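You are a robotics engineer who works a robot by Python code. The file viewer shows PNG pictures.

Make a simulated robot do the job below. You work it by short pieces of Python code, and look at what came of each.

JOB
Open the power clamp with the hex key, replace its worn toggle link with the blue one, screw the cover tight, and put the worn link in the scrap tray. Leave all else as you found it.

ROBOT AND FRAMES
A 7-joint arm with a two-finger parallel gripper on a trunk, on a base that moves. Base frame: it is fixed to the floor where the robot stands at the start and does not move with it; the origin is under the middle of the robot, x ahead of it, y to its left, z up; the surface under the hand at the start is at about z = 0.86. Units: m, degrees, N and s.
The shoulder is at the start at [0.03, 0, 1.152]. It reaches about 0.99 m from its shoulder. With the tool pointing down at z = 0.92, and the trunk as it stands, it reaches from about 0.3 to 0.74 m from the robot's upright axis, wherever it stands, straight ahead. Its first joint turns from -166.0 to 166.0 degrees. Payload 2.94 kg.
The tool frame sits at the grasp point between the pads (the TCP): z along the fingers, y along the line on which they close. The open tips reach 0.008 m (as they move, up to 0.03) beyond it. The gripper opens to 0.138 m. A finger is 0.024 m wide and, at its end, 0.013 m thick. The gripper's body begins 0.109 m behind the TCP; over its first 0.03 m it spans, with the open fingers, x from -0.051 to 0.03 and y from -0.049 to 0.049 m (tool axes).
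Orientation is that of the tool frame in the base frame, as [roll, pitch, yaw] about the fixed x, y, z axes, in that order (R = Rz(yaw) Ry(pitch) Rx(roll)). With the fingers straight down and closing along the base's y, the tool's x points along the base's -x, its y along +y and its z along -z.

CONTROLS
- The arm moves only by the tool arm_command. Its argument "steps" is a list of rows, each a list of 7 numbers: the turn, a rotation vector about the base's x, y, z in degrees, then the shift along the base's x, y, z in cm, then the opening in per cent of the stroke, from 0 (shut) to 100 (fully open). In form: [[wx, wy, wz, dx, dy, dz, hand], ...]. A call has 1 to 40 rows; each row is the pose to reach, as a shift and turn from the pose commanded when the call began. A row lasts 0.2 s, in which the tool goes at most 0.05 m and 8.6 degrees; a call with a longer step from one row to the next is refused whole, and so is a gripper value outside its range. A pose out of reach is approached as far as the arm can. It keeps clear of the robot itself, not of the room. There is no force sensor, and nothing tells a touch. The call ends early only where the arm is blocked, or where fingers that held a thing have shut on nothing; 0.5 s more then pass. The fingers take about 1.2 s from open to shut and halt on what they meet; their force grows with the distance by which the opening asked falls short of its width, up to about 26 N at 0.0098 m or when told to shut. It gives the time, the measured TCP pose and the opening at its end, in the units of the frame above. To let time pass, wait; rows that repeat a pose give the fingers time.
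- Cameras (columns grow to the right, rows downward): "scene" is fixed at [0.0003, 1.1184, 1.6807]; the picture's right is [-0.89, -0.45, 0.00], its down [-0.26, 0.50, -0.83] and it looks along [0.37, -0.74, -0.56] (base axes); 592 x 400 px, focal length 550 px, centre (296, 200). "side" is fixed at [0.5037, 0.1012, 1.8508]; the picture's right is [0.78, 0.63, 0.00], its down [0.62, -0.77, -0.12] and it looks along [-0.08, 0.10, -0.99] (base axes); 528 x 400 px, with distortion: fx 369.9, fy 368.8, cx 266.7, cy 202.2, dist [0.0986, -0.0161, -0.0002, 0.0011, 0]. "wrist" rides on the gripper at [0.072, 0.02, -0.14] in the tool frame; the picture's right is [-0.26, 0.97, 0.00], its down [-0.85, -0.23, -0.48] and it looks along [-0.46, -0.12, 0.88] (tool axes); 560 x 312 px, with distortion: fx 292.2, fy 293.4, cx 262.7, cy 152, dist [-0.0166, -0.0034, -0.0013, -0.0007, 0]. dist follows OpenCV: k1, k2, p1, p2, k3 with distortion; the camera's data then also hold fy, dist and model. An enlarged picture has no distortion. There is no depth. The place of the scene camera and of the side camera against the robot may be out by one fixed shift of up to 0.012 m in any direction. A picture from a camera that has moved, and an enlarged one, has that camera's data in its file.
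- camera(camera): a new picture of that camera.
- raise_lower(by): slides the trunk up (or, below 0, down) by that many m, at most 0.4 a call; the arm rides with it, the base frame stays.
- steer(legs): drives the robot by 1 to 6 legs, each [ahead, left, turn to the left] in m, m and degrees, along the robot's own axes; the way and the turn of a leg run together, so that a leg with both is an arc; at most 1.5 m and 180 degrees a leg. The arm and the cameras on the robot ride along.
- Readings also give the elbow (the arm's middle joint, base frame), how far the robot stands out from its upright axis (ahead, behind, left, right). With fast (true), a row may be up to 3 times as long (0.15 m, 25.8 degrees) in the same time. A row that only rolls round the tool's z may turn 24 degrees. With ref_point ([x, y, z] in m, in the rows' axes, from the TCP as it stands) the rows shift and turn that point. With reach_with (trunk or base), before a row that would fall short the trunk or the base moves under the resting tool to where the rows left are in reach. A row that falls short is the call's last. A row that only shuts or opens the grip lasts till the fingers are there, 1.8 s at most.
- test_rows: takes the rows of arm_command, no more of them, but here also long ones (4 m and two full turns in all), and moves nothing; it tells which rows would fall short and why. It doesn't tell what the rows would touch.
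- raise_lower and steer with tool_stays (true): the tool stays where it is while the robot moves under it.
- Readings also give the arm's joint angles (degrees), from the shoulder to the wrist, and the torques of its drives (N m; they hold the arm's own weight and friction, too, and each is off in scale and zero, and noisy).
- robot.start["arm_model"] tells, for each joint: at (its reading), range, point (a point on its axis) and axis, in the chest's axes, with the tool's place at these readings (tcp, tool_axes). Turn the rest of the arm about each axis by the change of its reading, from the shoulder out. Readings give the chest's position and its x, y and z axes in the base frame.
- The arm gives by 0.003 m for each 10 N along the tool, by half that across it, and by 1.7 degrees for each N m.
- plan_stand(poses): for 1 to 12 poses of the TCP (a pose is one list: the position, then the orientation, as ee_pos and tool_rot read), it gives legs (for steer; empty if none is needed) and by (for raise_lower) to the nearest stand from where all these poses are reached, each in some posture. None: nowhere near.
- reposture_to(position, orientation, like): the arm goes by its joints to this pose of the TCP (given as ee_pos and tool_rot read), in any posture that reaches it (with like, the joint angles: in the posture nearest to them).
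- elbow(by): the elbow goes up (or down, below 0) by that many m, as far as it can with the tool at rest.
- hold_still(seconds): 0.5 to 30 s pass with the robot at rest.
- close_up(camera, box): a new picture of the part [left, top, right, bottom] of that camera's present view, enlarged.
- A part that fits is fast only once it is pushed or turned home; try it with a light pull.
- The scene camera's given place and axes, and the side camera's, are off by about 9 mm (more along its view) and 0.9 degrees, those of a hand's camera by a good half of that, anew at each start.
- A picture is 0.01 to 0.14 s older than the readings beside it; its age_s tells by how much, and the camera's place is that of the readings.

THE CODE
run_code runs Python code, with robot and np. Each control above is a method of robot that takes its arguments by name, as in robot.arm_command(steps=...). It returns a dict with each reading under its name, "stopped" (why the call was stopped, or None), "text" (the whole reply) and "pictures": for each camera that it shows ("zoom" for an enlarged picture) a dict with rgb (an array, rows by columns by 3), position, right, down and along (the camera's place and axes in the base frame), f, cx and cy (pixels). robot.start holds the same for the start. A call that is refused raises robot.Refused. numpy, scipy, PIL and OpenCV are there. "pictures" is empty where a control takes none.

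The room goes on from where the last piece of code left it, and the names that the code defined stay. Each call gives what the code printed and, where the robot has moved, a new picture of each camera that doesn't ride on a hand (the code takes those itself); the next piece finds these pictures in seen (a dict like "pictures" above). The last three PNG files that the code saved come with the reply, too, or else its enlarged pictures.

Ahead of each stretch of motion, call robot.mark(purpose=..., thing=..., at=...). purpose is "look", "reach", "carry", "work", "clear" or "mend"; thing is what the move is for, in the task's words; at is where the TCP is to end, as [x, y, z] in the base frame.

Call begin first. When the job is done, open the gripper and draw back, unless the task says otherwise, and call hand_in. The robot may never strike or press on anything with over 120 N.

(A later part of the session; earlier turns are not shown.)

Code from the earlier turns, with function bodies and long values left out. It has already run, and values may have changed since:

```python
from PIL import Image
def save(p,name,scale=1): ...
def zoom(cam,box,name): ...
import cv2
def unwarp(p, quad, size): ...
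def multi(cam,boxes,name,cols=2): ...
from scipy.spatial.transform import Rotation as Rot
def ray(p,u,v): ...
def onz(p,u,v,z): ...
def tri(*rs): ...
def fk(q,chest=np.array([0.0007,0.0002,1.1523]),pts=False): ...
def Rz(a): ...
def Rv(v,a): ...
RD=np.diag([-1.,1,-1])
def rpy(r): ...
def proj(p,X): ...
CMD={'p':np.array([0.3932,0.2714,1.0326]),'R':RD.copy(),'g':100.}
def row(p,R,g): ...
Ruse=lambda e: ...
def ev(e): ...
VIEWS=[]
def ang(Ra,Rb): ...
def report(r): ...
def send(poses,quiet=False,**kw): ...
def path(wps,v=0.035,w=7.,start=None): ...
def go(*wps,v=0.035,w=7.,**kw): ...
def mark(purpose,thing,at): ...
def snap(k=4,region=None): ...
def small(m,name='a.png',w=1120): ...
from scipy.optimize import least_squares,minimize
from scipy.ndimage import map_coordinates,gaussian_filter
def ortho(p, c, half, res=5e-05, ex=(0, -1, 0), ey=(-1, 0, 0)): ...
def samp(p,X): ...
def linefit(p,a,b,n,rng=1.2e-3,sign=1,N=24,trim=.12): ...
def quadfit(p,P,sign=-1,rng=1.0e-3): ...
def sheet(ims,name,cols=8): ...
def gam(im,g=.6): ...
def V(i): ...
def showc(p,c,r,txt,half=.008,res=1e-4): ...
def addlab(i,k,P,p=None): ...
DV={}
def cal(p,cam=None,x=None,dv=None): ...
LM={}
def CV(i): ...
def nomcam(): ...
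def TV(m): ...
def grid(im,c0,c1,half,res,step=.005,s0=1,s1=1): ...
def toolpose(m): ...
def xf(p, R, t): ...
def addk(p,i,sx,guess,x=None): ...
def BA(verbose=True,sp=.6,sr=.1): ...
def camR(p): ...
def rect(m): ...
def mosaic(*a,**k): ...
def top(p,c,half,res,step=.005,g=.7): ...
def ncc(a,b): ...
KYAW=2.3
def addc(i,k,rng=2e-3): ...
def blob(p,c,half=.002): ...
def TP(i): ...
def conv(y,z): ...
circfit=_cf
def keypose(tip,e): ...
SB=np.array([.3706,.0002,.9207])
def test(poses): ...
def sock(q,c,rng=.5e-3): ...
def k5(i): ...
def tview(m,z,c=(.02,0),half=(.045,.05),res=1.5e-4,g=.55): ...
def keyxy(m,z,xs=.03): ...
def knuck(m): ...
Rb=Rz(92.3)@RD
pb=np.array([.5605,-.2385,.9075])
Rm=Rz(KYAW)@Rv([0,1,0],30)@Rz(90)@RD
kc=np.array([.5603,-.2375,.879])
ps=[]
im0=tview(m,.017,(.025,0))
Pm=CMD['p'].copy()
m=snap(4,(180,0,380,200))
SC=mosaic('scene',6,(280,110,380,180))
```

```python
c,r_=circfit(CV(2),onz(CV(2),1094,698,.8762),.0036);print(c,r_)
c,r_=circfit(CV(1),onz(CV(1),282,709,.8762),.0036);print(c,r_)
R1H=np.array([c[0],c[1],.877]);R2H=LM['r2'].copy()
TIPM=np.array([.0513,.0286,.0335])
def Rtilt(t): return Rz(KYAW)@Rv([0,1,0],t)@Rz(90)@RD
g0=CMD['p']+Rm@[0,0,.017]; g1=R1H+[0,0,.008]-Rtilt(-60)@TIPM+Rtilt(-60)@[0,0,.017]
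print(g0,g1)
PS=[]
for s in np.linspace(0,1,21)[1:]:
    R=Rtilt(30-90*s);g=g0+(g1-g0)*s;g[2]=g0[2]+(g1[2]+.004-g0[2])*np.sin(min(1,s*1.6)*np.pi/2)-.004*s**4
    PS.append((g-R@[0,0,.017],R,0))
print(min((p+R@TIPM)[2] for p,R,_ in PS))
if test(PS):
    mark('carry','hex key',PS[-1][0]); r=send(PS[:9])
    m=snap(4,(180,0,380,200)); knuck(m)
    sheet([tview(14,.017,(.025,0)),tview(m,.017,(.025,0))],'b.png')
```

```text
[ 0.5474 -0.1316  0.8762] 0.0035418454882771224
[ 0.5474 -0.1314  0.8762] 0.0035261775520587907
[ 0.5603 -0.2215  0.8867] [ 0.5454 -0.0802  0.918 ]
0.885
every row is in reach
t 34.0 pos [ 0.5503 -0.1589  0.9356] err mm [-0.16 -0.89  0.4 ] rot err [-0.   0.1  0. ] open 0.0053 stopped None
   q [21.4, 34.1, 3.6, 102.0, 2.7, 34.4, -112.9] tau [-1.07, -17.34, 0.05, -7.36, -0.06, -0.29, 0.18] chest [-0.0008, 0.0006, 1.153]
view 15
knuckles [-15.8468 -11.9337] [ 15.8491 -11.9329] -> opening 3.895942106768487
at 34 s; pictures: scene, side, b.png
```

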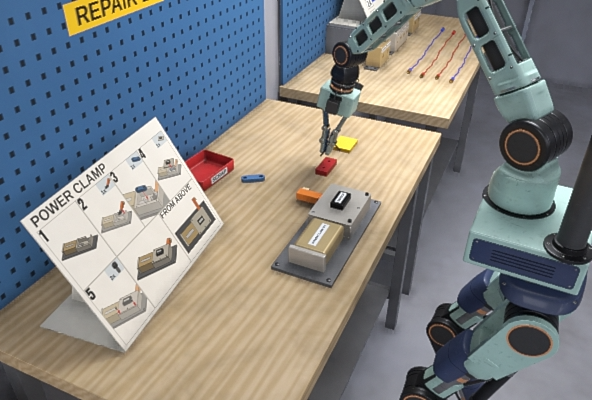

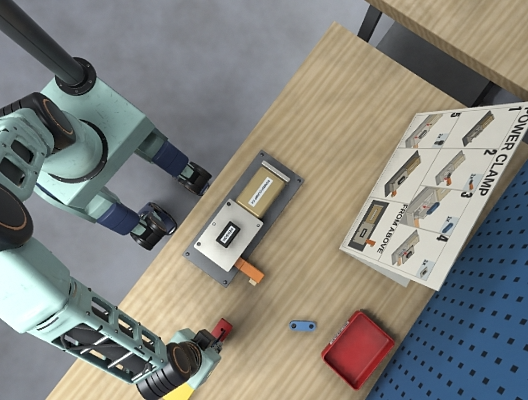

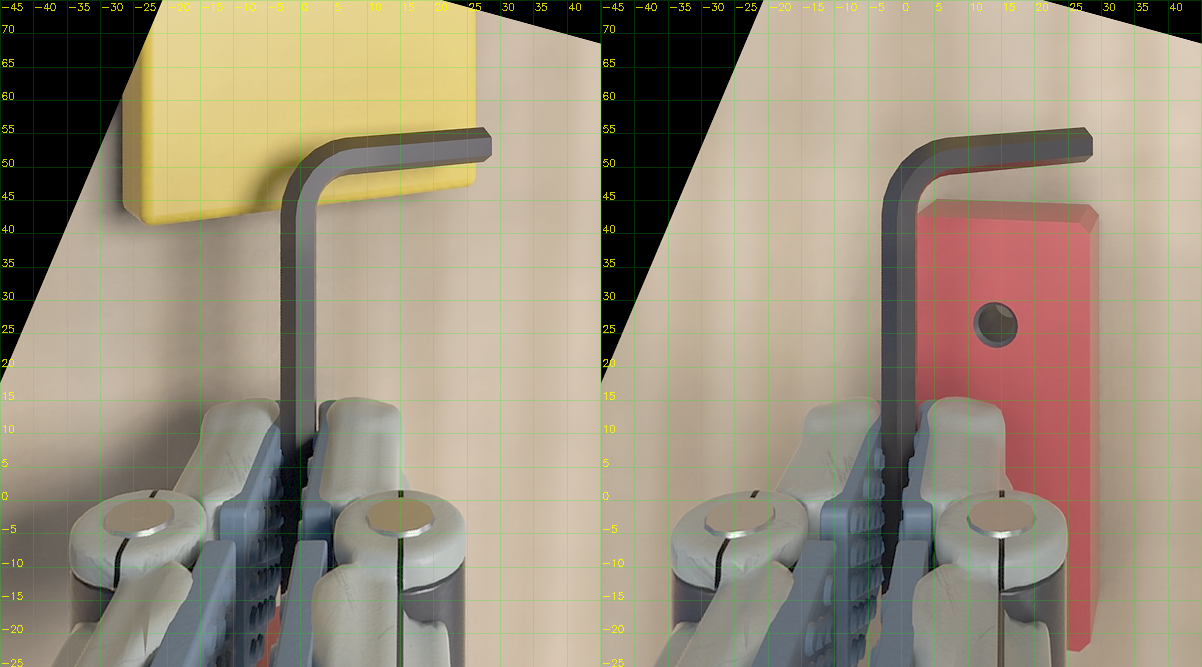

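```python
r=send(PS[9:])
m=snap(); knuck(m); small(m)
SC=mosaic('scene',6,(290,125,390,200)); SD=mosaic('side',6,(175,285,265,360))
sheet([tview(m,.017,(.025,0)),SC['rgb'],SD['rgb']],'b.png')
```

```text
t 36.6 pos [ 0.5299 -0.0799  0.9271] err mm [-0.75  0.85  0.58] rot err [ 0.11 -0.2  -0.2 ] open 0.0053 stopped None
   q [60.8, 50.5, 43.1, 142.5, -9.5, -52.1, -127.6] tau [-1.32, -11.8, 5.1, -1.8, -0.77, -1.39, 0.1] chest [-0.0009, 0.0006, 1.1529]
view 16
knuckles [-15.7761 -11.9651] [ 15.879  -11.9142] -> opening 3.8550583008868706
at 37 s; pictures: scene, side, a.png, b.png
```

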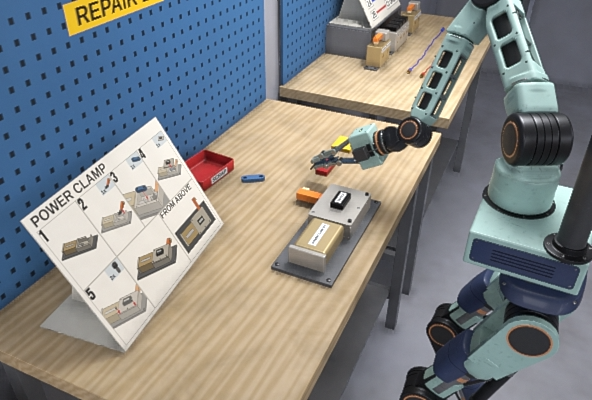

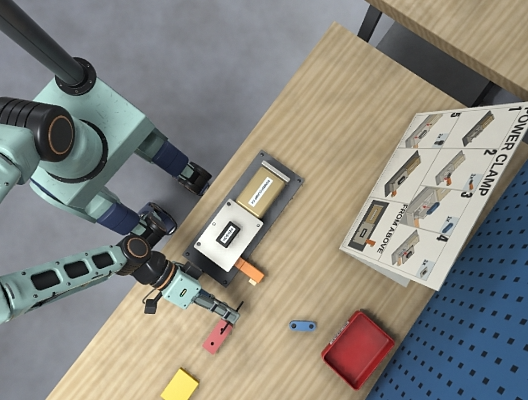

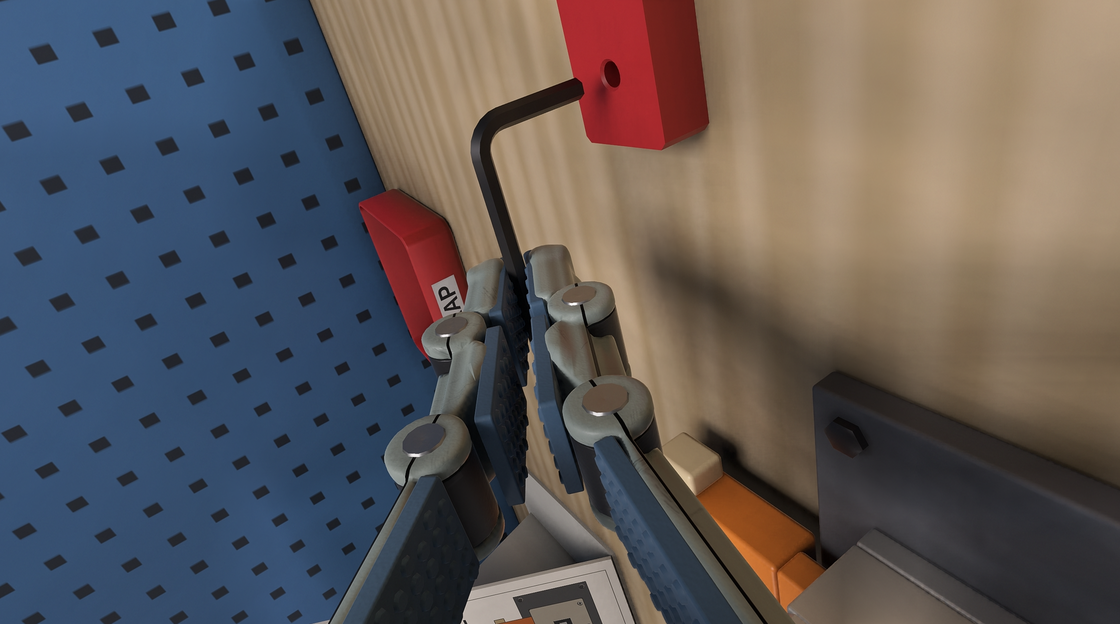

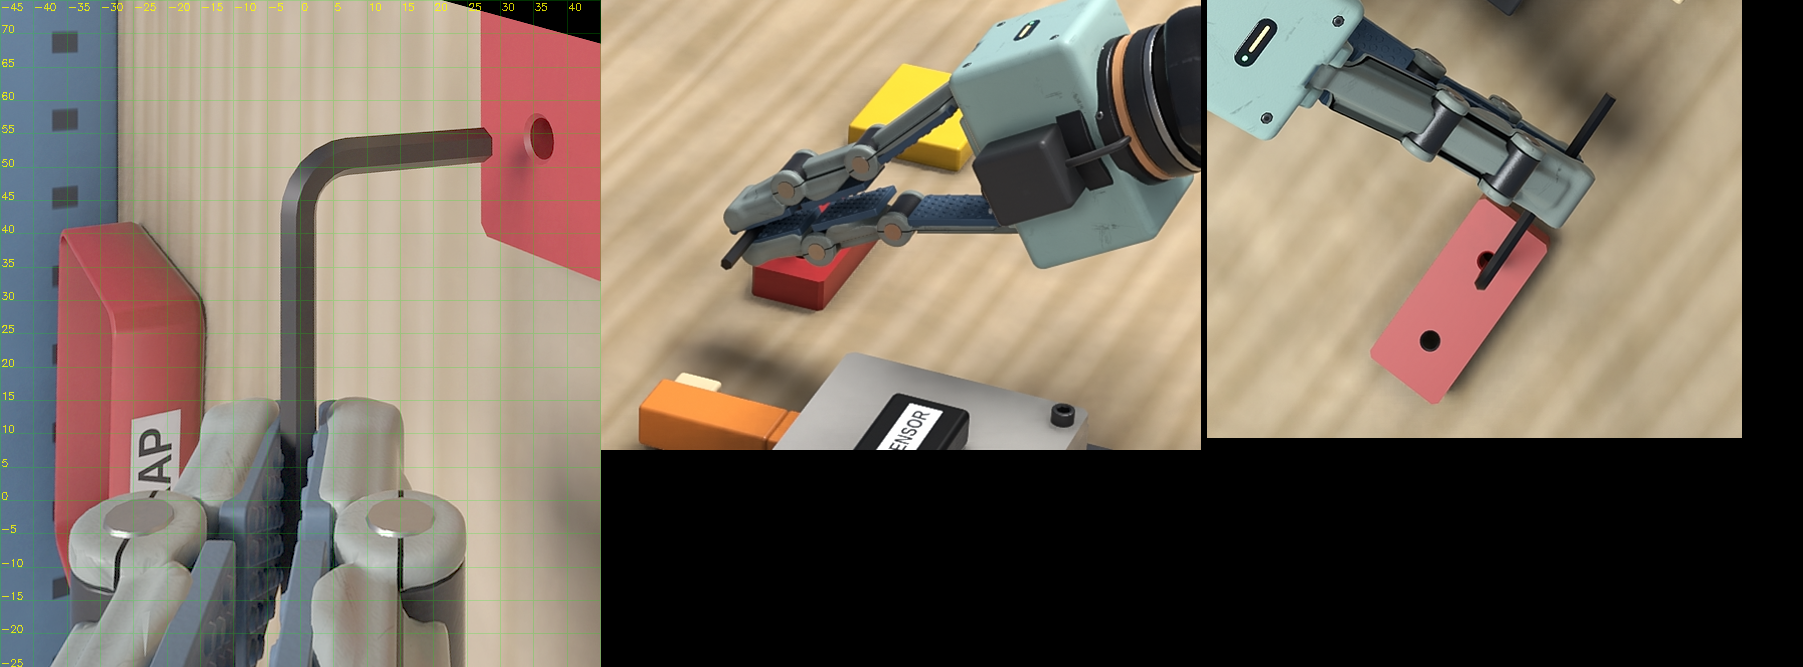

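```python
from scipy.spatial import ConvexHull
HX=np.radians(np.arange(6)*60);RH=.0025/np.cos(np.pi/6)
def longp(a,b): return np.array([[u,RH*np.sin(t),RH*np.cos(t)] for u in(a,b) for t in HX])
def shortp(a,b): return np.array([[RH*np.cos(t),RH*np.sin(t),w] for w in(a,b) for t in HX])
KL,KS=.0905,.033
def sil(q,P,ends,step=4.):
    n=len(P)//2;uv=proj(q,P);h=ConvexHull(uv).vertices;c=uv.mean(0);out=[]
    for a,b in zip(h,np.roll(h,-1)):
        if a//n==b//n and not ends[a//n]: continue
        d=uv[b]-uv[a];L=np.linalg.norm(d)
        if L<.5: continue
        nn=np.array([d[1],-d[0]])/L; nn*=np.sign(nn@(uv[a]-c)); k=max(1,int(L/step))
        for s in(np.arange(k)+.5)/k: out.append((a,b,s,nn))
    return out
def edge_search(q,uv,nn,rng,sign=1):
    o=np.arange(-rng,rng+.01,.2);P=uv[:,None]+o[None,:,None]*nn[:,None]
    I=np.stack([map_coordinates(q['rgb'][...,k],[P[...,1],P[...,0]],order=1,output=float,mode='nearest') for k in range(3)],-1)
    g=np.gradient(gaussian_filter(I,(0,3,0)),axis=1)*5; g=np.linalg.norm(g,axis=-1)*(np.sign(g.sum(-1)*sign) if sign else 1)
    j=np.argmax(g*(1-.3*(o/rng)**2),1);gm=g[np.arange(len(j)),j];H,W=q['rgb'].shape[:2]
    ok=(gm>6)&(j>0)&(j<len(o)-1)&(uv[:,0]>rng)&(uv[:,1]>rng)&(uv[:,0]<W-rng)&(uv[:,1]<H-rng)
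    return uv+o[j][:,None]*nn,ok
def fitmodel(views,t,R,sp=(3,3,3),sr=(3,3,3),rngs=(8,5,3,2,2),name='a.png',sign=1,pad=50):
    # views: [(camera, [(prism, (end0 seen, end1 seen))...], weight)]
    x=np.zeros(6);pose=lambda x:(t+R@x[:3]*1e-3,R@Rot.from_rotvec(np.radians(x[3:])).as_matrix())
    for rng in rngs:
        tt,RR=pose(x);D=[]
        for q,parts,wt in views:
            X=[];N=[]
            for P,ends in parts:
                for a,b,s,nn in sil(q,tt+P@RR.T,ends): X.append(P[a]+(P[b]-P[a])*s);N.append(nn)
            X=np.array(X);N=np.array(N);e,ok=edge_search(q,proj(q,tt+X@RR.T),N,rng,sign);D.append((q,X[ok],N[ok],e[ok],wt))
        def res(x):
            tt,RR=pose(x);return np.concatenate([((proj(q,tt+X@RR.T)-e)*N).sum(1)*wt for q,X,N,e,wt in D])
        for _ in range(3):
            w_=1/np.sqrt(1+(res(x)/max(.4,rng/5))**2) if(_ or rng<4) else 1
            x=least_squares(lambda x:np.r_[res(x)*w_,x[:3]/sp,x[3:]/sr],x).x
    tt,RR=pose(x);ims=[]
    for q,X,N,e,wt in D:
        uv=proj(q,tt+X@RR.T);l,tp=np.maximum(uv.min(0)-pad,0).astype(int);r_,b=(uv.max(0)+pad).astype(int);k=min(4,600/max(r_-l,b-tp))
        im=gam(cv2.resize(q['rgb'][tp:b,l:r_],None,fx=k,fy=k,interpolation=cv2.INTER_CUBIC)).copy()
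        for u,v in uv: cv2.circle(im,(int(round((u-l+.5)*k-.5)),int(round((v-tp+.5)*k-.5))),1,(0,255,0),-1)
        ims.append(im)
    if name: sheet(ims,name)
    print('fit: change',np.round(x,2),'median px',np.round(np.median(np.abs(res(x))),2));return tt,RR
i=len(VIEWS)-1;t,R=TP(i)
Kt,KR=np.array([.0513,0,.017]),Rv([1,0,0],-60)
near=[(longp(-.036,-.009),(0,0)),(shortp(.009,KS),(0,1))]
Kt,KR=fitmodel([(TV(i),near,1),(xf(cal(SD),R,t),[(longp(-.034,-.009),(0,0)),(longp(-KL,-.068),(1,0))],.3),(xf(cal(SC),R,t),[(longp(-KL,-.068),(1,0))],.3)],Kt,KR)
print(Kt*1e3,Rot.from_matrix(KR).as_euler('xyz',degrees=True))
tip=t+R@(Kt+KR@[0,0,KS]);q=CV(i);c,r_=circfit(q,onz(q,1221,147,.877),.0043,sign=0,fixr=True);print('tip',tip,'axis',R@KR[:,2],'hole',c,R1H)
Image.fromarray(showc(q,c,r_,'',.008,4e-5)).save('b.png')
```

```text
fit: change [-0.43 -0.53 -0.09 -0.79 -0.44 -1.15] median px 0.01
[50.8703 -0.3384 17.413 ] [-60.7843  -1.2186  -0.1846]
tip [ 0.5496 -0.1316  0.8865] axis [-0.0111  0.0084 -0.9999] hole [ 0.5475 -0.1322  0.877 ] [ 0.5474 -0.1314  0.877 ]
at 37 s; pictures: a.png, b.png
```

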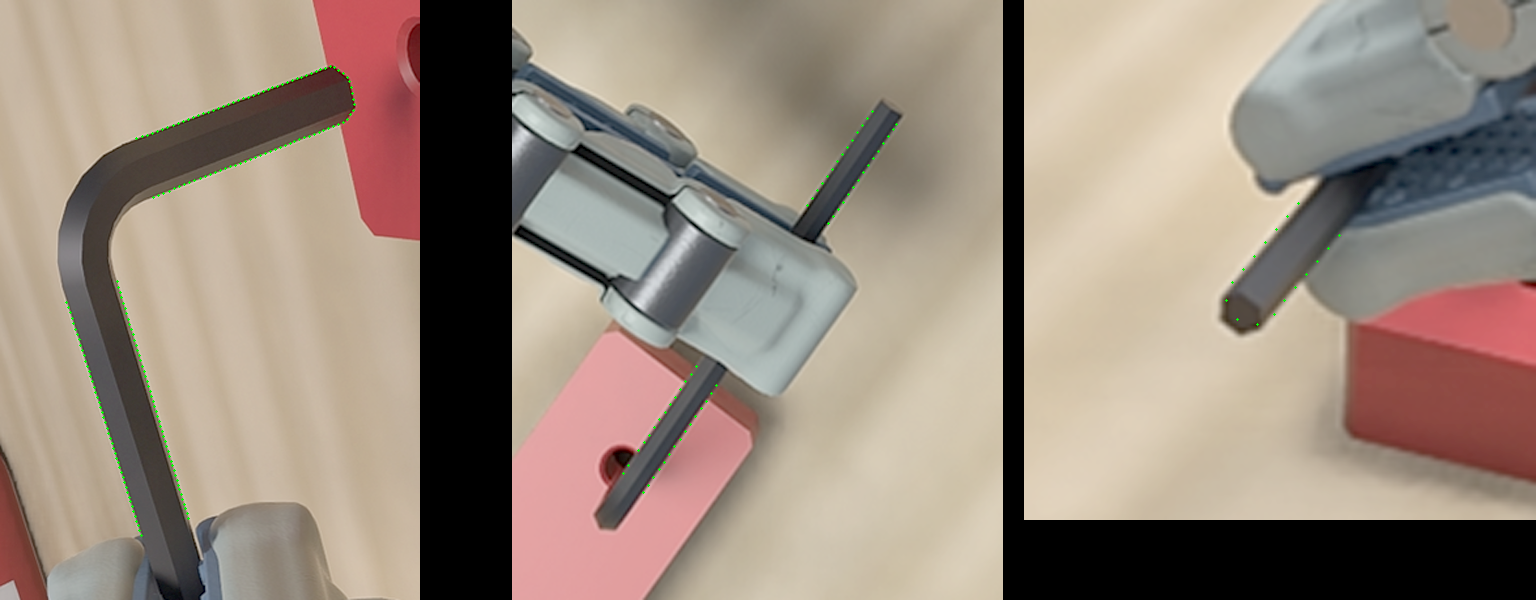

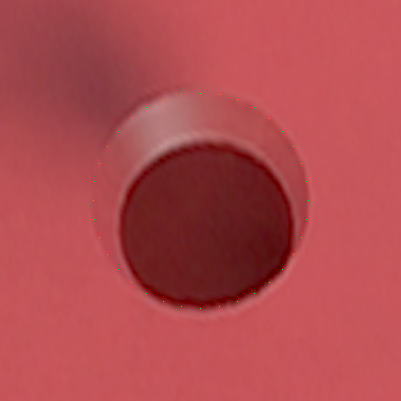

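```python
KL=.0915
r=go((CMD['p']+[-.002,-.0006,-.004],None,None),(CMD['p']+[-.002,-.0006,-.0085],None,None),v=.004)
m=snap(4,(220,0,360,140));i=len(VIEWS)-1;t,R=TP(i)
tip=t+R@(Kt+KR@[0,0,KS]);q=CV(i);print(tip)
im=top(q,[tip[0],tip[1],.877],.008,4e-5,.002); 
sheet([im,gam(m['rgb'])],'a.png')
```

```text
t 37.6 pos [ 0.5276 -0.0804  0.9195] err mm [-1.05  0.95  1.48] rot err [ 0.1  0.  -0.2] open 0.0053 stopped None
   q [60.4, 52.0, 41.9, 142.3, -10.5, -53.1, -127.9] tau [-1.2, -12.58, 5.11, -1.86, -0.95, -1.4, 0.12] chest [-0.001, 0.0006, 1.1529]
view 17
[ 0.5476 -0.1305  0.8759]
at 38 s; pictures: scene, side, a.png
```

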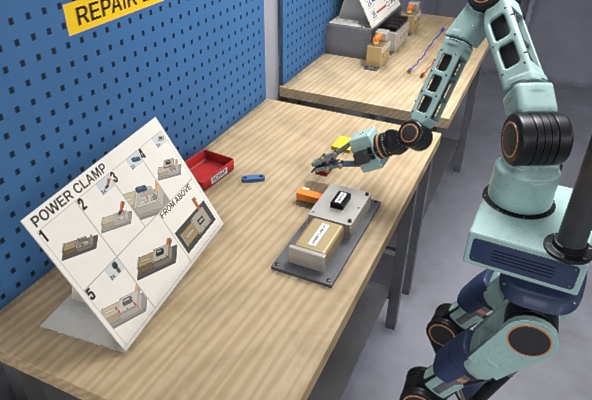

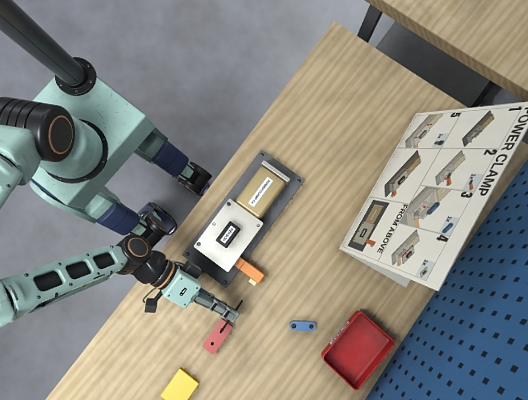

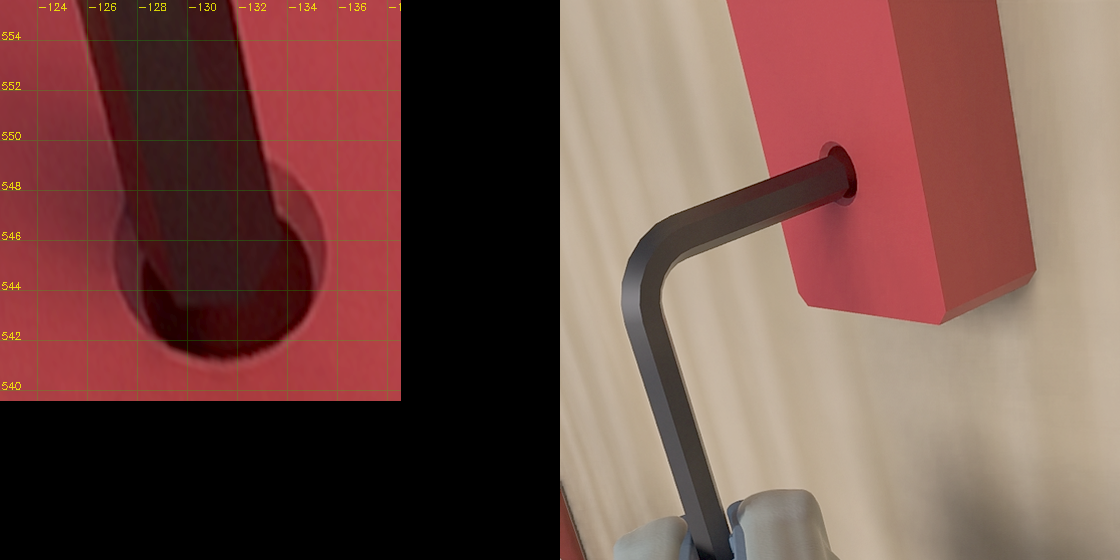

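```python
SD2=mosaic('side',6,(175,285,265,360)); SC2=mosaic('scene',6,(290,125,388,191))
parts=[(longp(-.034,-.009),(0,0)),(longp(-KL,-.068),(1,0))]
for s_,c_,j in((SD,SC,16),(SD2,SC2,17)):
    t,R=TP(j); kt,kR=fitmodel([(cal(s_),parts,1),(cal(c_),parts[1:],1)],t+R@Kt,R@KR,sr=(.02,.02,.02)); print(kt+kR@[0,0,KS])
q=cal(SD2);print(circfit(q,R2H,.0043)[0],R2H); print(circfit(CV('side'),R1H,.0043,fixr=True)[0])
```

```text
fit: change [-0.63 -0.03  0.2   0.   -0.    0.  ] median px 0.2
[ 0.5495 -0.131   0.8863]
fit: change [ 0.77  0.69 -1.59  0.   -0.    0.  ] median px 0.2
[ 0.547  -0.1313  0.8775]
[ 0.5491 -0.1715  0.8769] [ 0.5491 -0.1715  0.8769]
[ 0.5475 -0.1315  0.877 ]
at 38 s; pictures: a.png
```

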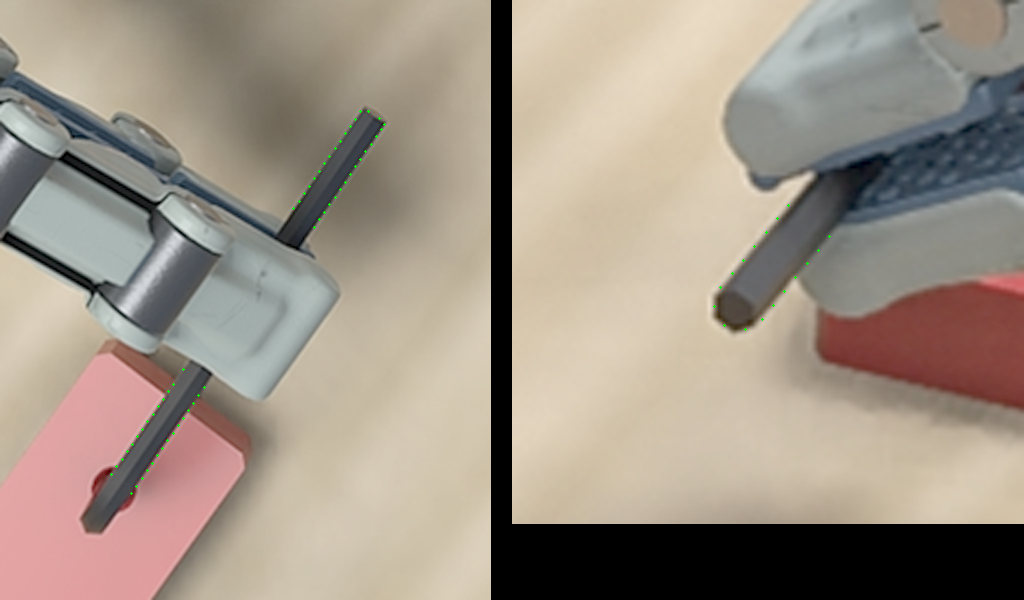

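```python
r=go((CMD['p']+[.0004,-.0005,-.002],None,None),(CMD['p']+[.0004,-.0005,-.015],None,None),v=.003)
m=snap(4,(220,0,360,140));i=len(VIEWS)-1
k2,R2=fitmodel([(TV(i),[(longp(-.036,-.009),(0,0)),(shortp(.009,.017),(0,0))],1)],Kt,KR,sp=(.3,.3,.3),pad=100)
```

```text
t 39.2 pos [ 0.5271 -0.0818  0.9036] err mm [-1.95  0.05  0.58] rot err [ 0.1  0.  -0.1] open 0.0053 stopped None
   q [59.4, 54.8, 40.0, 141.3, -12.1, -54.7, -128.5] tau [-0.49, -13.36, 4.94, -1.74, -0.48, -1.54, 0.1] chest [-0.001, 0.0006, 1.1529]
view 18
fit: change [ 0.03  0.01 -0.   -0.15 -0.01 -0.08] median px 0.01
at 39 s; pictures: scene, side, a.png
```

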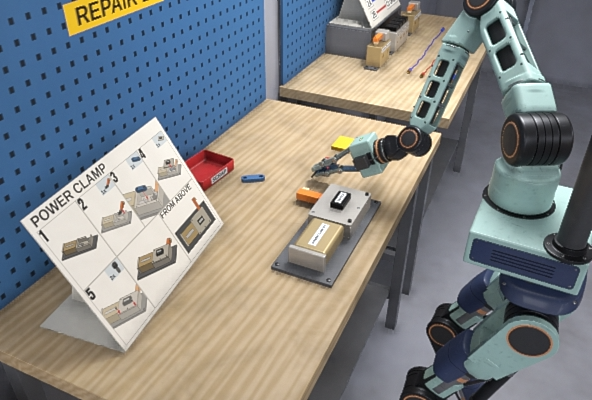

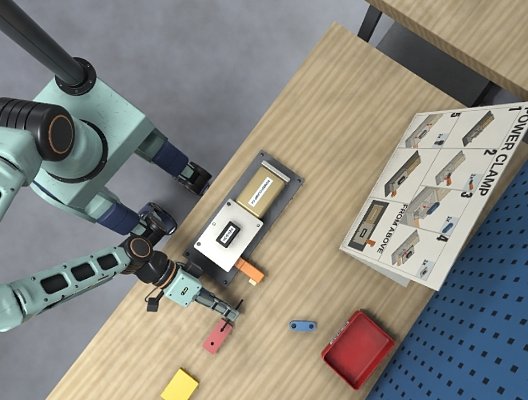

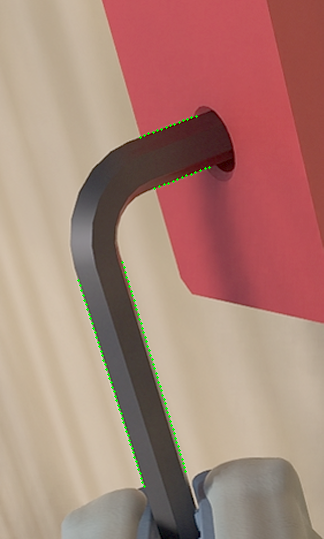

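```python
kc=R1H+.049*ev(92.3);kc[2]=.8915
mark('reach','hex key',kc+[0,0,.015])
r=go((None,None,17))
g0=CMD['p']+CMD['R']@[0,0,.0174];ps=[]
for s in np.linspace(0,1,10)[1:]:
    R=Rtilt(-60+60*s);ps.append((g0+(kc-g0)*min(1,2*s)-R@[0,0,.0174],R,17))
if test(ps):
    r=send(ps);m=snap();i=len(VIEWS)-1;t,R=TP(i);small(m,'b.png')
    SD=mosaic('side',6,(175,285,265,360)); SC=mosaic('scene',6,(280,125,378,191))
    sheet([SC['rgb'],SD['rgb'],tview(m,.019,(.025,0))],'a.png')
```

```text
t 40.0 pos [ 0.5271 -0.0819  0.9035] err mm [-1.95 -0.05  0.48] rot err [ 0.1  0.  -0.2] open 0.0227 stopped None
   q [59.4, 54.8, 40.0, 141.3, -12.0, -54.7, -128.5] tau [-1.01, -13.02, 5.42, -1.2, -0.87, -1.32, 0.12] chest [-0.001, 0.0006, 1.1529]
every row is in reach
t 42.3 pos [ 0.545  -0.0818  0.91  ] err mm [-0.44  0.66  1.1 ] rot err [-0.2   0.09 -0.1 ] open 0.0227 stopped None
   q [-3.3, 40.3, -16.8, 96.8, 15.0, 45.1, -112.6] tau [-1.06, -18.57, -1.95, -6.55, -0.13, -0.06, 0.18] chest [-0.0012, 0.0007, 1.1528]
view 19
at 42 s; pictures: scene, side, b.png, a.png
```

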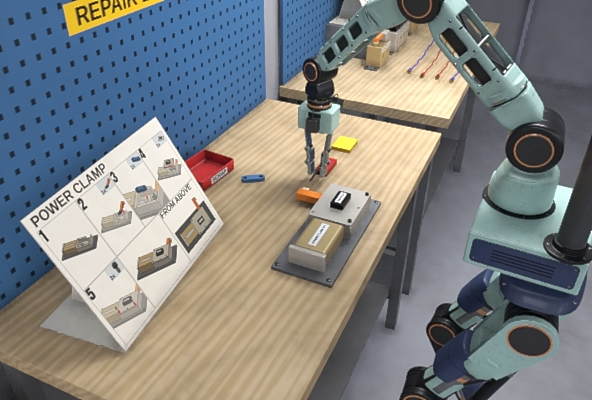

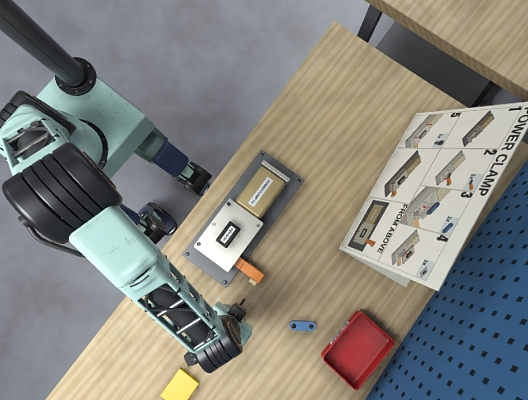

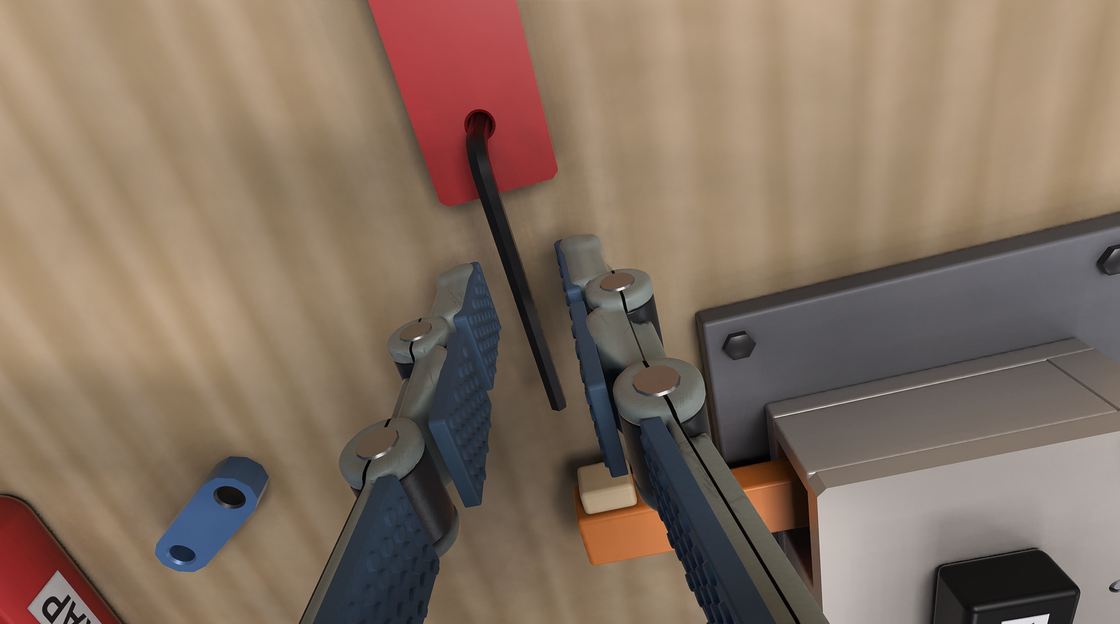

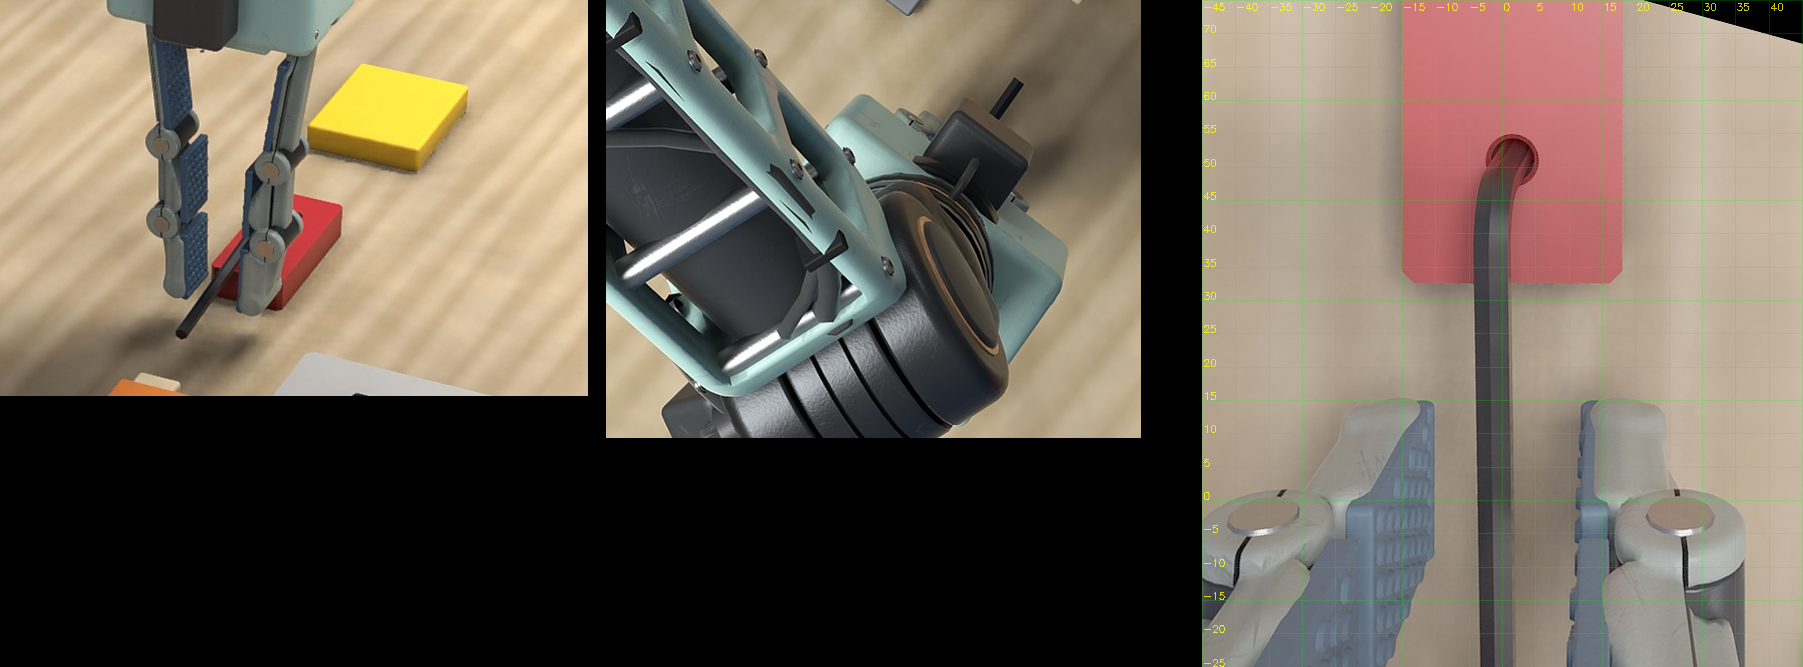

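```python
KL=.092
Kt,KR=np.array([.0470,-.0018,.0150]),Rv([0,1,0],5)
vw=[(TV(i),[(longp(-KL,-.009),(1,0)),(shortp(.009,.015),(0,0))],1),(xf(cal(SD),R,t),[(longp(-KL,-.076),(1,0))],.5),(xf(cal(SC),R,t),[(longp(-KL,-.06),(1,0))],.5)]
Kt,KR=fitmodel(vw,Kt,KR,rngs=(10,8,5,3,2,2))
print(Kt*1e3,Rot.from_matrix(KR).as_euler('xyz',degrees=True),'tip',t+R@(Kt+KR@[0,0,KS]))
```

```text
Traceback (most recent call last):
  File "code38", line 4, in <module>
    Kt,KR=fitmodel(vw,Kt,KR,rngs=(10,8,5,3,2,2))
          ~~~~~~~~^^^^^^^^^^^^^^^^^^^^^^^^^^^^^^
  File "code33", line 39, in fitmodel
    uv=proj(q,tt+X@RR.T);l,tp=np.maximum(uv.min(0)-pad,0).astype(int);r_,b=(uv.max(0)+pad).astype(int);k=min(4,600/max(r_-l,b-tp))
                                         ~~~~~~^^^
ValueError: zero-size array to reduction operation minimum which has no identity
at 42 s; pictures: none, as the robot has not moved
```

```python
e_,res_=tri(ray(CV(i),1119,815),ray(cal(SC),181,333),ray(cal(SD),1019-588,80));print(e_,res_,R.T@(e_-t))
e_=R.T@(e_-t);Kt=np.array([.0470,-.0018,.0150]);d=Kt-e_;KR=Rv([0,1,0],-np.degrees(np.arctan2(d[2],d[0])))
Kt,KR=fitmodel(vw,Kt,KR,rngs=(8,5,3,2,2))
print(Kt*1e3,Rot.from_matrix(KR).as_euler('xyz',degrees=True),'tip',t+R@(Kt+KR@[0,0,KS]))
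```

```text
[ 0.5455 -0.0357  0.8852] [np.float64(2.22), np.float64(2.04), np.float64(3.91)] [-0.0475 -0.0032  0.0238]
Traceback (most recent call last):
  File "code39", line 3, in <module>
    Kt,KR=fitmodel(vw,Kt,KR,rngs=(8,5,3,2,2))
          ~~~~~~~~^^^^^^^^^^^^^^^^^^^^^^^^^^^
  File "code33", line 39, in fitmodel
    uv=proj(q,tt+X@RR.T);l,tp=np.maximum(uv.min(0)-pad,0).astype(int);r_,b=(uv.max(0)+pad).astype(int);k=min(4,600/max(r_-l,b-tp))
                                         ~~~~~~^^^
ValueError: zero-size array to reduction operation minimum which has no identity
at 42 s; pictures: none, as the robot has not moved
```

```python
e_,res_=tri(ray(CV(i),1119,815),ray(cal(SC),181,333),ray(cal(SD),1019-601,80));print(e_,res_,R.T@(e_-t))
print(t-CMD['p'],t-r['ee_pos'])
for tt in(t,np.array(r['ee_pos'])):
    print(tri(ray(TV(i),1119,815),ray(xf(cal(SC),R,tt),181,333),ray(xf(cal(SD),R,tt),418,80)))
q=CV(i);print(circfit(q,onz(q,959,250,.877),.0043)[0])
```

```text
[ 0.5441 -0.0372  0.8858] [np.float64(0.7), np.float64(0.13), np.float64(0.58)] [-0.0461 -0.0017  0.0232]
[-0.0011 -0.0007  0.0003] [-0.0007 -0.0014 -0.0008]
(array([-0.0461, -0.0017,  0.0232]), [np.float64(0.7), np.float64(0.13), np.float64(0.58)])
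(array([-0.0453, -0.0011,  0.0231]), [np.float64(0.51), np.float64(0.5), np.float64(0.69)])
[ 0.5465 -0.1318  0.877 ]
at 42 s; pictures: none, as the robot has not moved
```

```python
LM['r1']=np.array([.5475,-.1315,.8769]);R1H=LM['r1']
RAD={'d1':.00375,'d2':.00375,'r1':.0043,'r2':.0043,'l1':.0063}
def pnp(i,keys,name='c.png',extra={}):
    DV.pop(i,None);m=VIEWS[i];ims=[];ob=dict(extra);q=CV(i)
    for k in keys:
        if k in('S','P'):
            P=[LM[k+str(j)] for j in range(4)]
            for rng in(2.5e-3,.7e-3): P=quadfit(q,P,rng=rng)
            for j in range(4): ob[k+str(j)]=proj(q,P[j]);ims.append(showc(q,P[j],.0005,k+str(j)))
        else:
            c,r_=circfit(q,LM[k],RAD[k],rng=2.5e-3,sign=0 if k=='r1' else 1);ob[k]=proj(q,c);ims.append(showc(q,c,r_,f'{k} {r_*1e3:.2f}'))
    ks=list(ob);X=np.array([LM[k] for k in ks]);U=np.array([ob[k] for k in ks])
    s=least_squares(lambda d:np.r_[((proj(cal(m,dv=d),X)-U)/.3).ravel(),d/[.8,.8,.8,.1,.1,.1]],np.zeros(6))
    DV[i]=s.x;print('pnp',np.round(s.x,2),'max px',np.round(np.abs(s.fun[:-6]).max()*.3,2),' tool-cmd',np.round((TP(i)[0]-m['cmd'][0])*1e3,2))
    if name and ims: sheet(ims,name)
    return TP(i)
t,R=pnp(i,['r1','l1'])
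vw=[(TV(i),[(longp(-KL,-.009),(1,0)),(shortp(.009,.015),(0,0))],1),(xf(cal(SD),R,t),[(longp(-KL,-.076),(1,0))],.5),(xf(cal(SC),R,t),[(longp(-KL,-.06),(1,0))],.5)]
Kt,KR=fitmodel(vw,np.array([.0470,-.0018,.0150]),Rv([0,1,0],5),rngs=(8,5,3,2,2))
print(Kt*1e3,Rot.from_matrix(KR).as_euler('xyz',degrees=True),'tip',t+R@(Kt+KR@[0,0,KS]))
```

```text
pnp [ 1.07  0.29 -0.03 -0.01  0.   -0.07] max px 0.04  tool-cmd [-0.05 -0.42  0.23]
fit: change [-0.95 -0.17  4.56  1.7  -2.45 -0.56] median px 0.2
[46.4477 -1.9713 19.6249] [ 1.6651  2.5565 -0.5954] tip [ 0.5503 -0.1308  0.8567]
at 42 s; pictures: c.png, a.png
```

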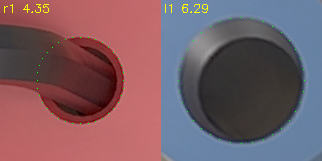

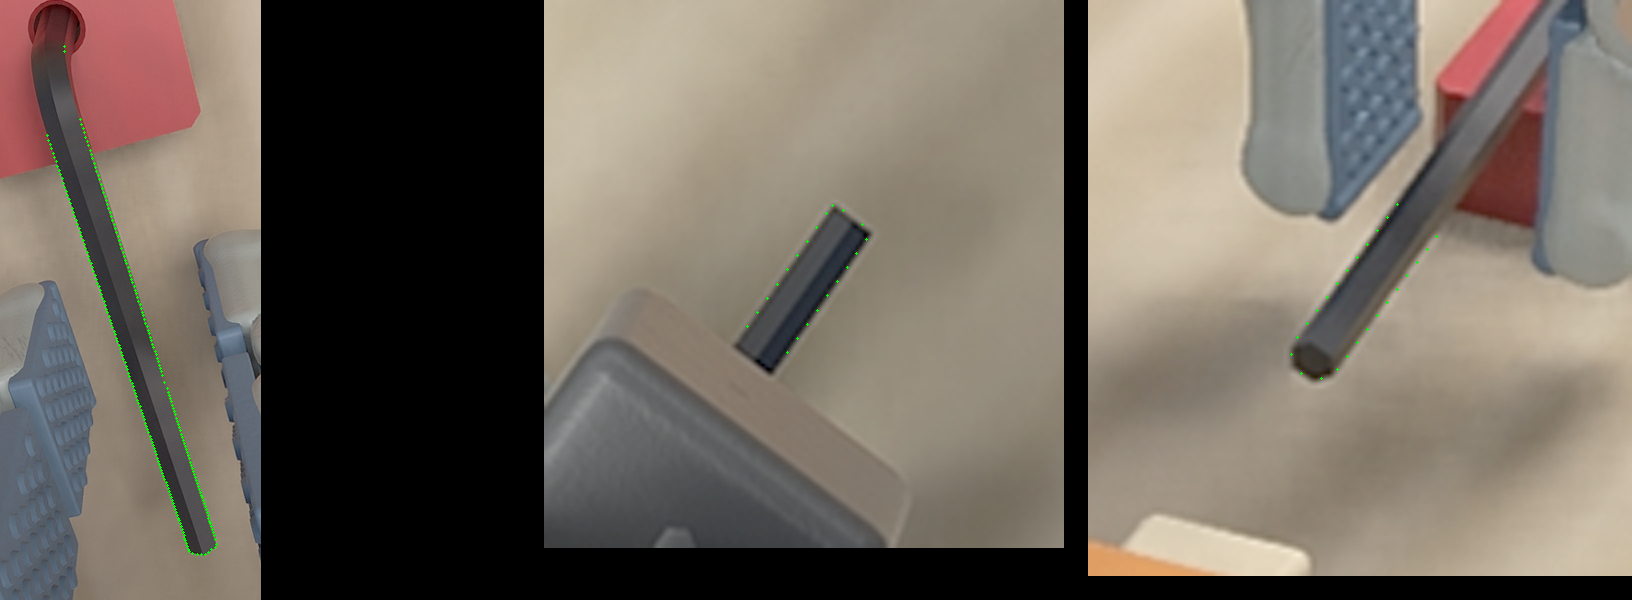

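```python
g=CMD['p']+CMD['R']@[-.0005,-.0012,.0192];Rg=CMD['R']@Rv([0,1,0],5.2);Pg=g-Rg@[0,0,.015]
r=go((Pg,Rg,9),w=3);r=go((None,None,0))
KSTORE=(Pg.copy(),Rg.copy())
TIPV=np.array([.047,0,.048])
def vk(tip,e,Rk_=np.eye(3)): R=Rz(e+180)@RD@Rk_.T; return np.array(tip)-R@TIPV,R
tip0=Pg+Rg@TIPV;print(tip0)
mark('carry','hex key to the cover screw',vk(SB+[0,0,.005],-237.7)[0])
r=go((*vk([R1H[0],R1H[1],.868],-87.7),0),(*vk(R1H+[0,0,.02],-87.7),0),v=.006,w=3)
m=snap(4,(180,0,380,220));i=len(VIEWS)-1;t,R=pnp(i,['r2']);knuck(m)
SC=mosaic('scene',6,(280,115,378,181)); SD=mosaic('side',6,(175,285,265,360))
sheet([SC['rgb'],SD['rgb'],tview(m,.015,(.025,0))],'a.png')
```

```text
t 43.2 pos [ 0.5468 -0.0809  0.905 ] err mm [ 0.24 -0.35  0.36] rot err [-0.2   0.09  0.09] open 0.0122 stopped None
   q [-8.6, 41.1, -19.9, 97.7, 11.2, 42.7, -107.2] tau [-0.95, -18.02, -2.67, -6.89, -0.22, 0.02, 0.17] chest [-0.0009, 0.0006, 1.1527]
t 43.7 pos [ 0.5469 -0.081   0.9049] err mm [ 0.34 -0.45  0.26] rot err [-0.2   0.09  0.09] open 0.0048 stopped None
   q [-8.6, 41.1, -19.9, 97.7, 11.3, 42.7, -107.3] tau [-0.4, -18.06, -2.46, -6.59, -0.13, 0.01, 0.11] chest [-0.001, 0.0006, 1.1527]
[ 0.5486 -0.1317  0.8611]
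t 45.7 pos [ 0.5446 -0.0841  0.9455] err mm [-1.01  0.44  0.6 ] rot err [ 0.01 -0.2   0.1 ] open 0.0048 stopped None
   q [-3.1, 36.7, -16.9, 96.2, 13.4, 48.9, -111.8] tau [-0.87, -18.22, -1.8, -7.76, -0.1, 0.12, 0.17] chest [-0.001, 0.0006, 1.1527]
view 20
pnp [-0.61 -1.86 -0.02 -0.03  0.01 -0.02] max px 0.04  tool-cmd [-1.15 -2.98 -0.99]
knuckles [-15.6771 -12.0223] [ 15.6532 -12.0205] -> opening 3.530274269875285
at 46 s; pictures: scene, side, c.png, a.png
```

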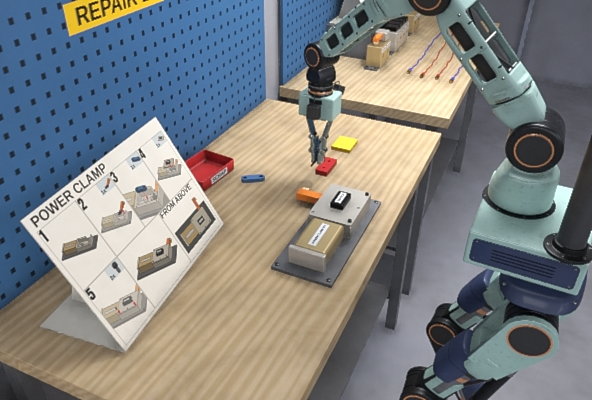

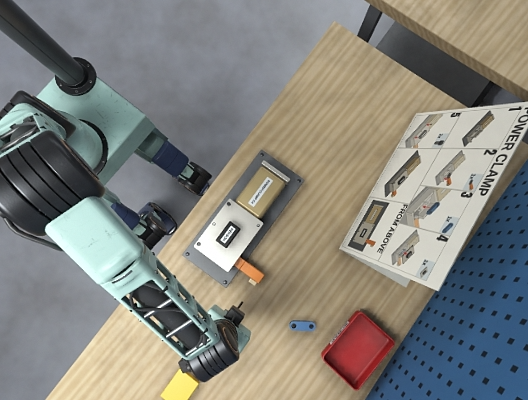

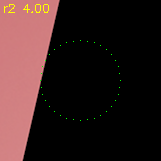

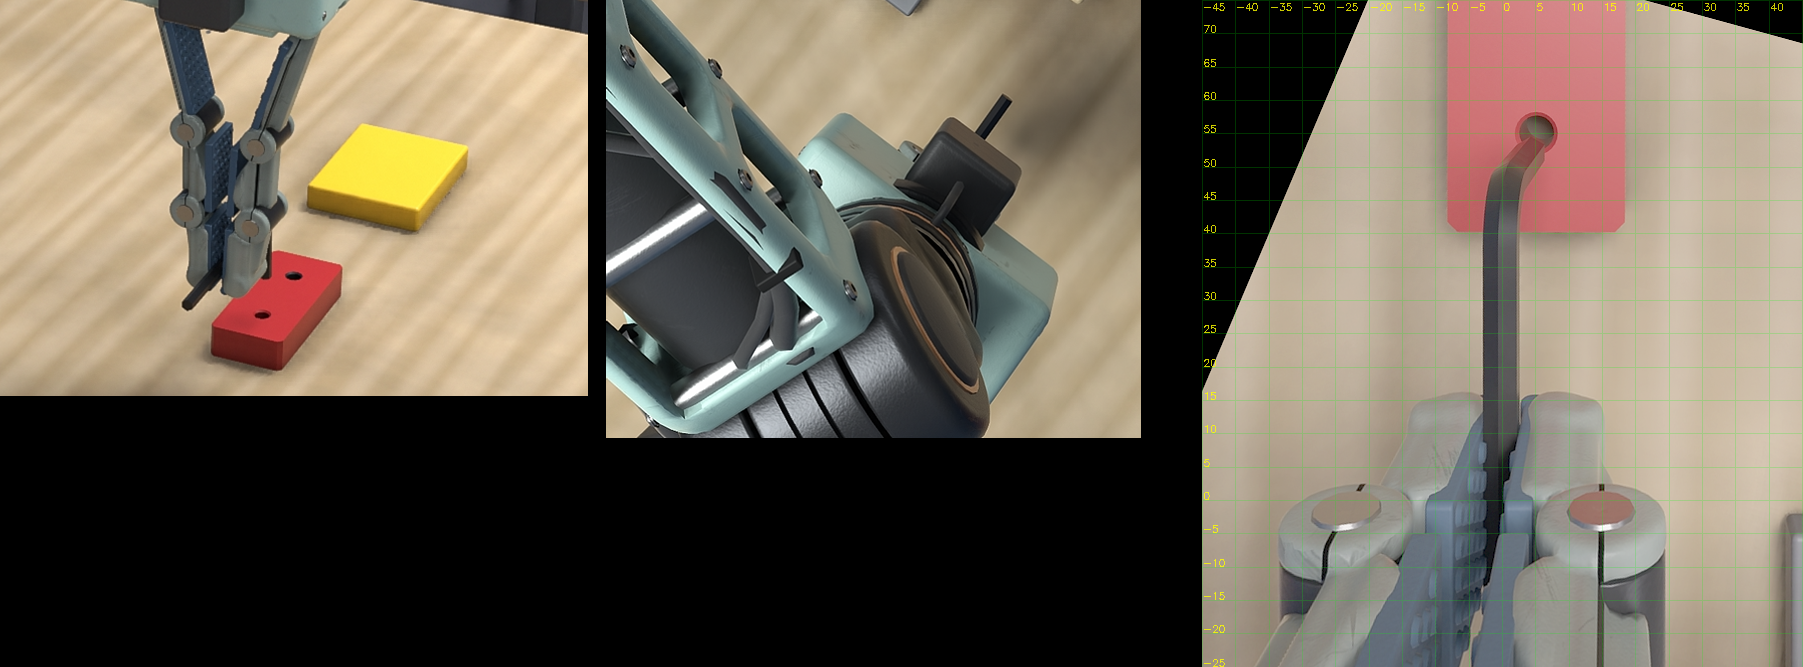

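```python
DV.pop(20)
def arc(tip0,e0,tip1,e1,w=8.,v=.03,bump=0,g=0,Rk_=np.eye(3),zfast=1):
    tip0,tip1=np.array(tip0),np.array(tip1);n=max(1,int(np.ceil(max(abs(e1-e0)/w,np.linalg.norm(tip1-tip0)/v)-1e-6)));o=[]
    for s in np.linspace(0,1,n+1)[1:]:
        tp=tip0+(tip1-tip0)*s;tp[2]=tip0[2]+(tip1[2]-tip0[2])*min(1,s*zfast)+bump*np.sin(np.pi*s)
        o.append((*vk(tp,e0+(e1-e0)*s,Rk_),g))
    return o
ps=arc(R1H+[0,0,.02],272.3,SB*[1,1,0]+[0,0,.9255],62.3,bump=.02,zfast=5)
if test(ps):
    r=send(ps);m=snap();i=len(VIEWS)-1;small(m,'b.png')
    SC=mosaic('scene',6,(320,155,418,221)); SD=mosaic('side',6,(150,210,240,285))
    sheet([SC['rgb'],SD['rgb'],tview(m,.015,(.025,0))],'a.png')
```

```text
would fall short: row 24, 25, 26, 27 (row 24: joint 6, 7 at its end (1 is at the shoulder); short by 0.001 m and 34.0 degrees; another posture of the arm reaches the last pose; with reach_with the robot looks for a place from which the rows are in reach)
at 46 s; pictures: scene, side
```

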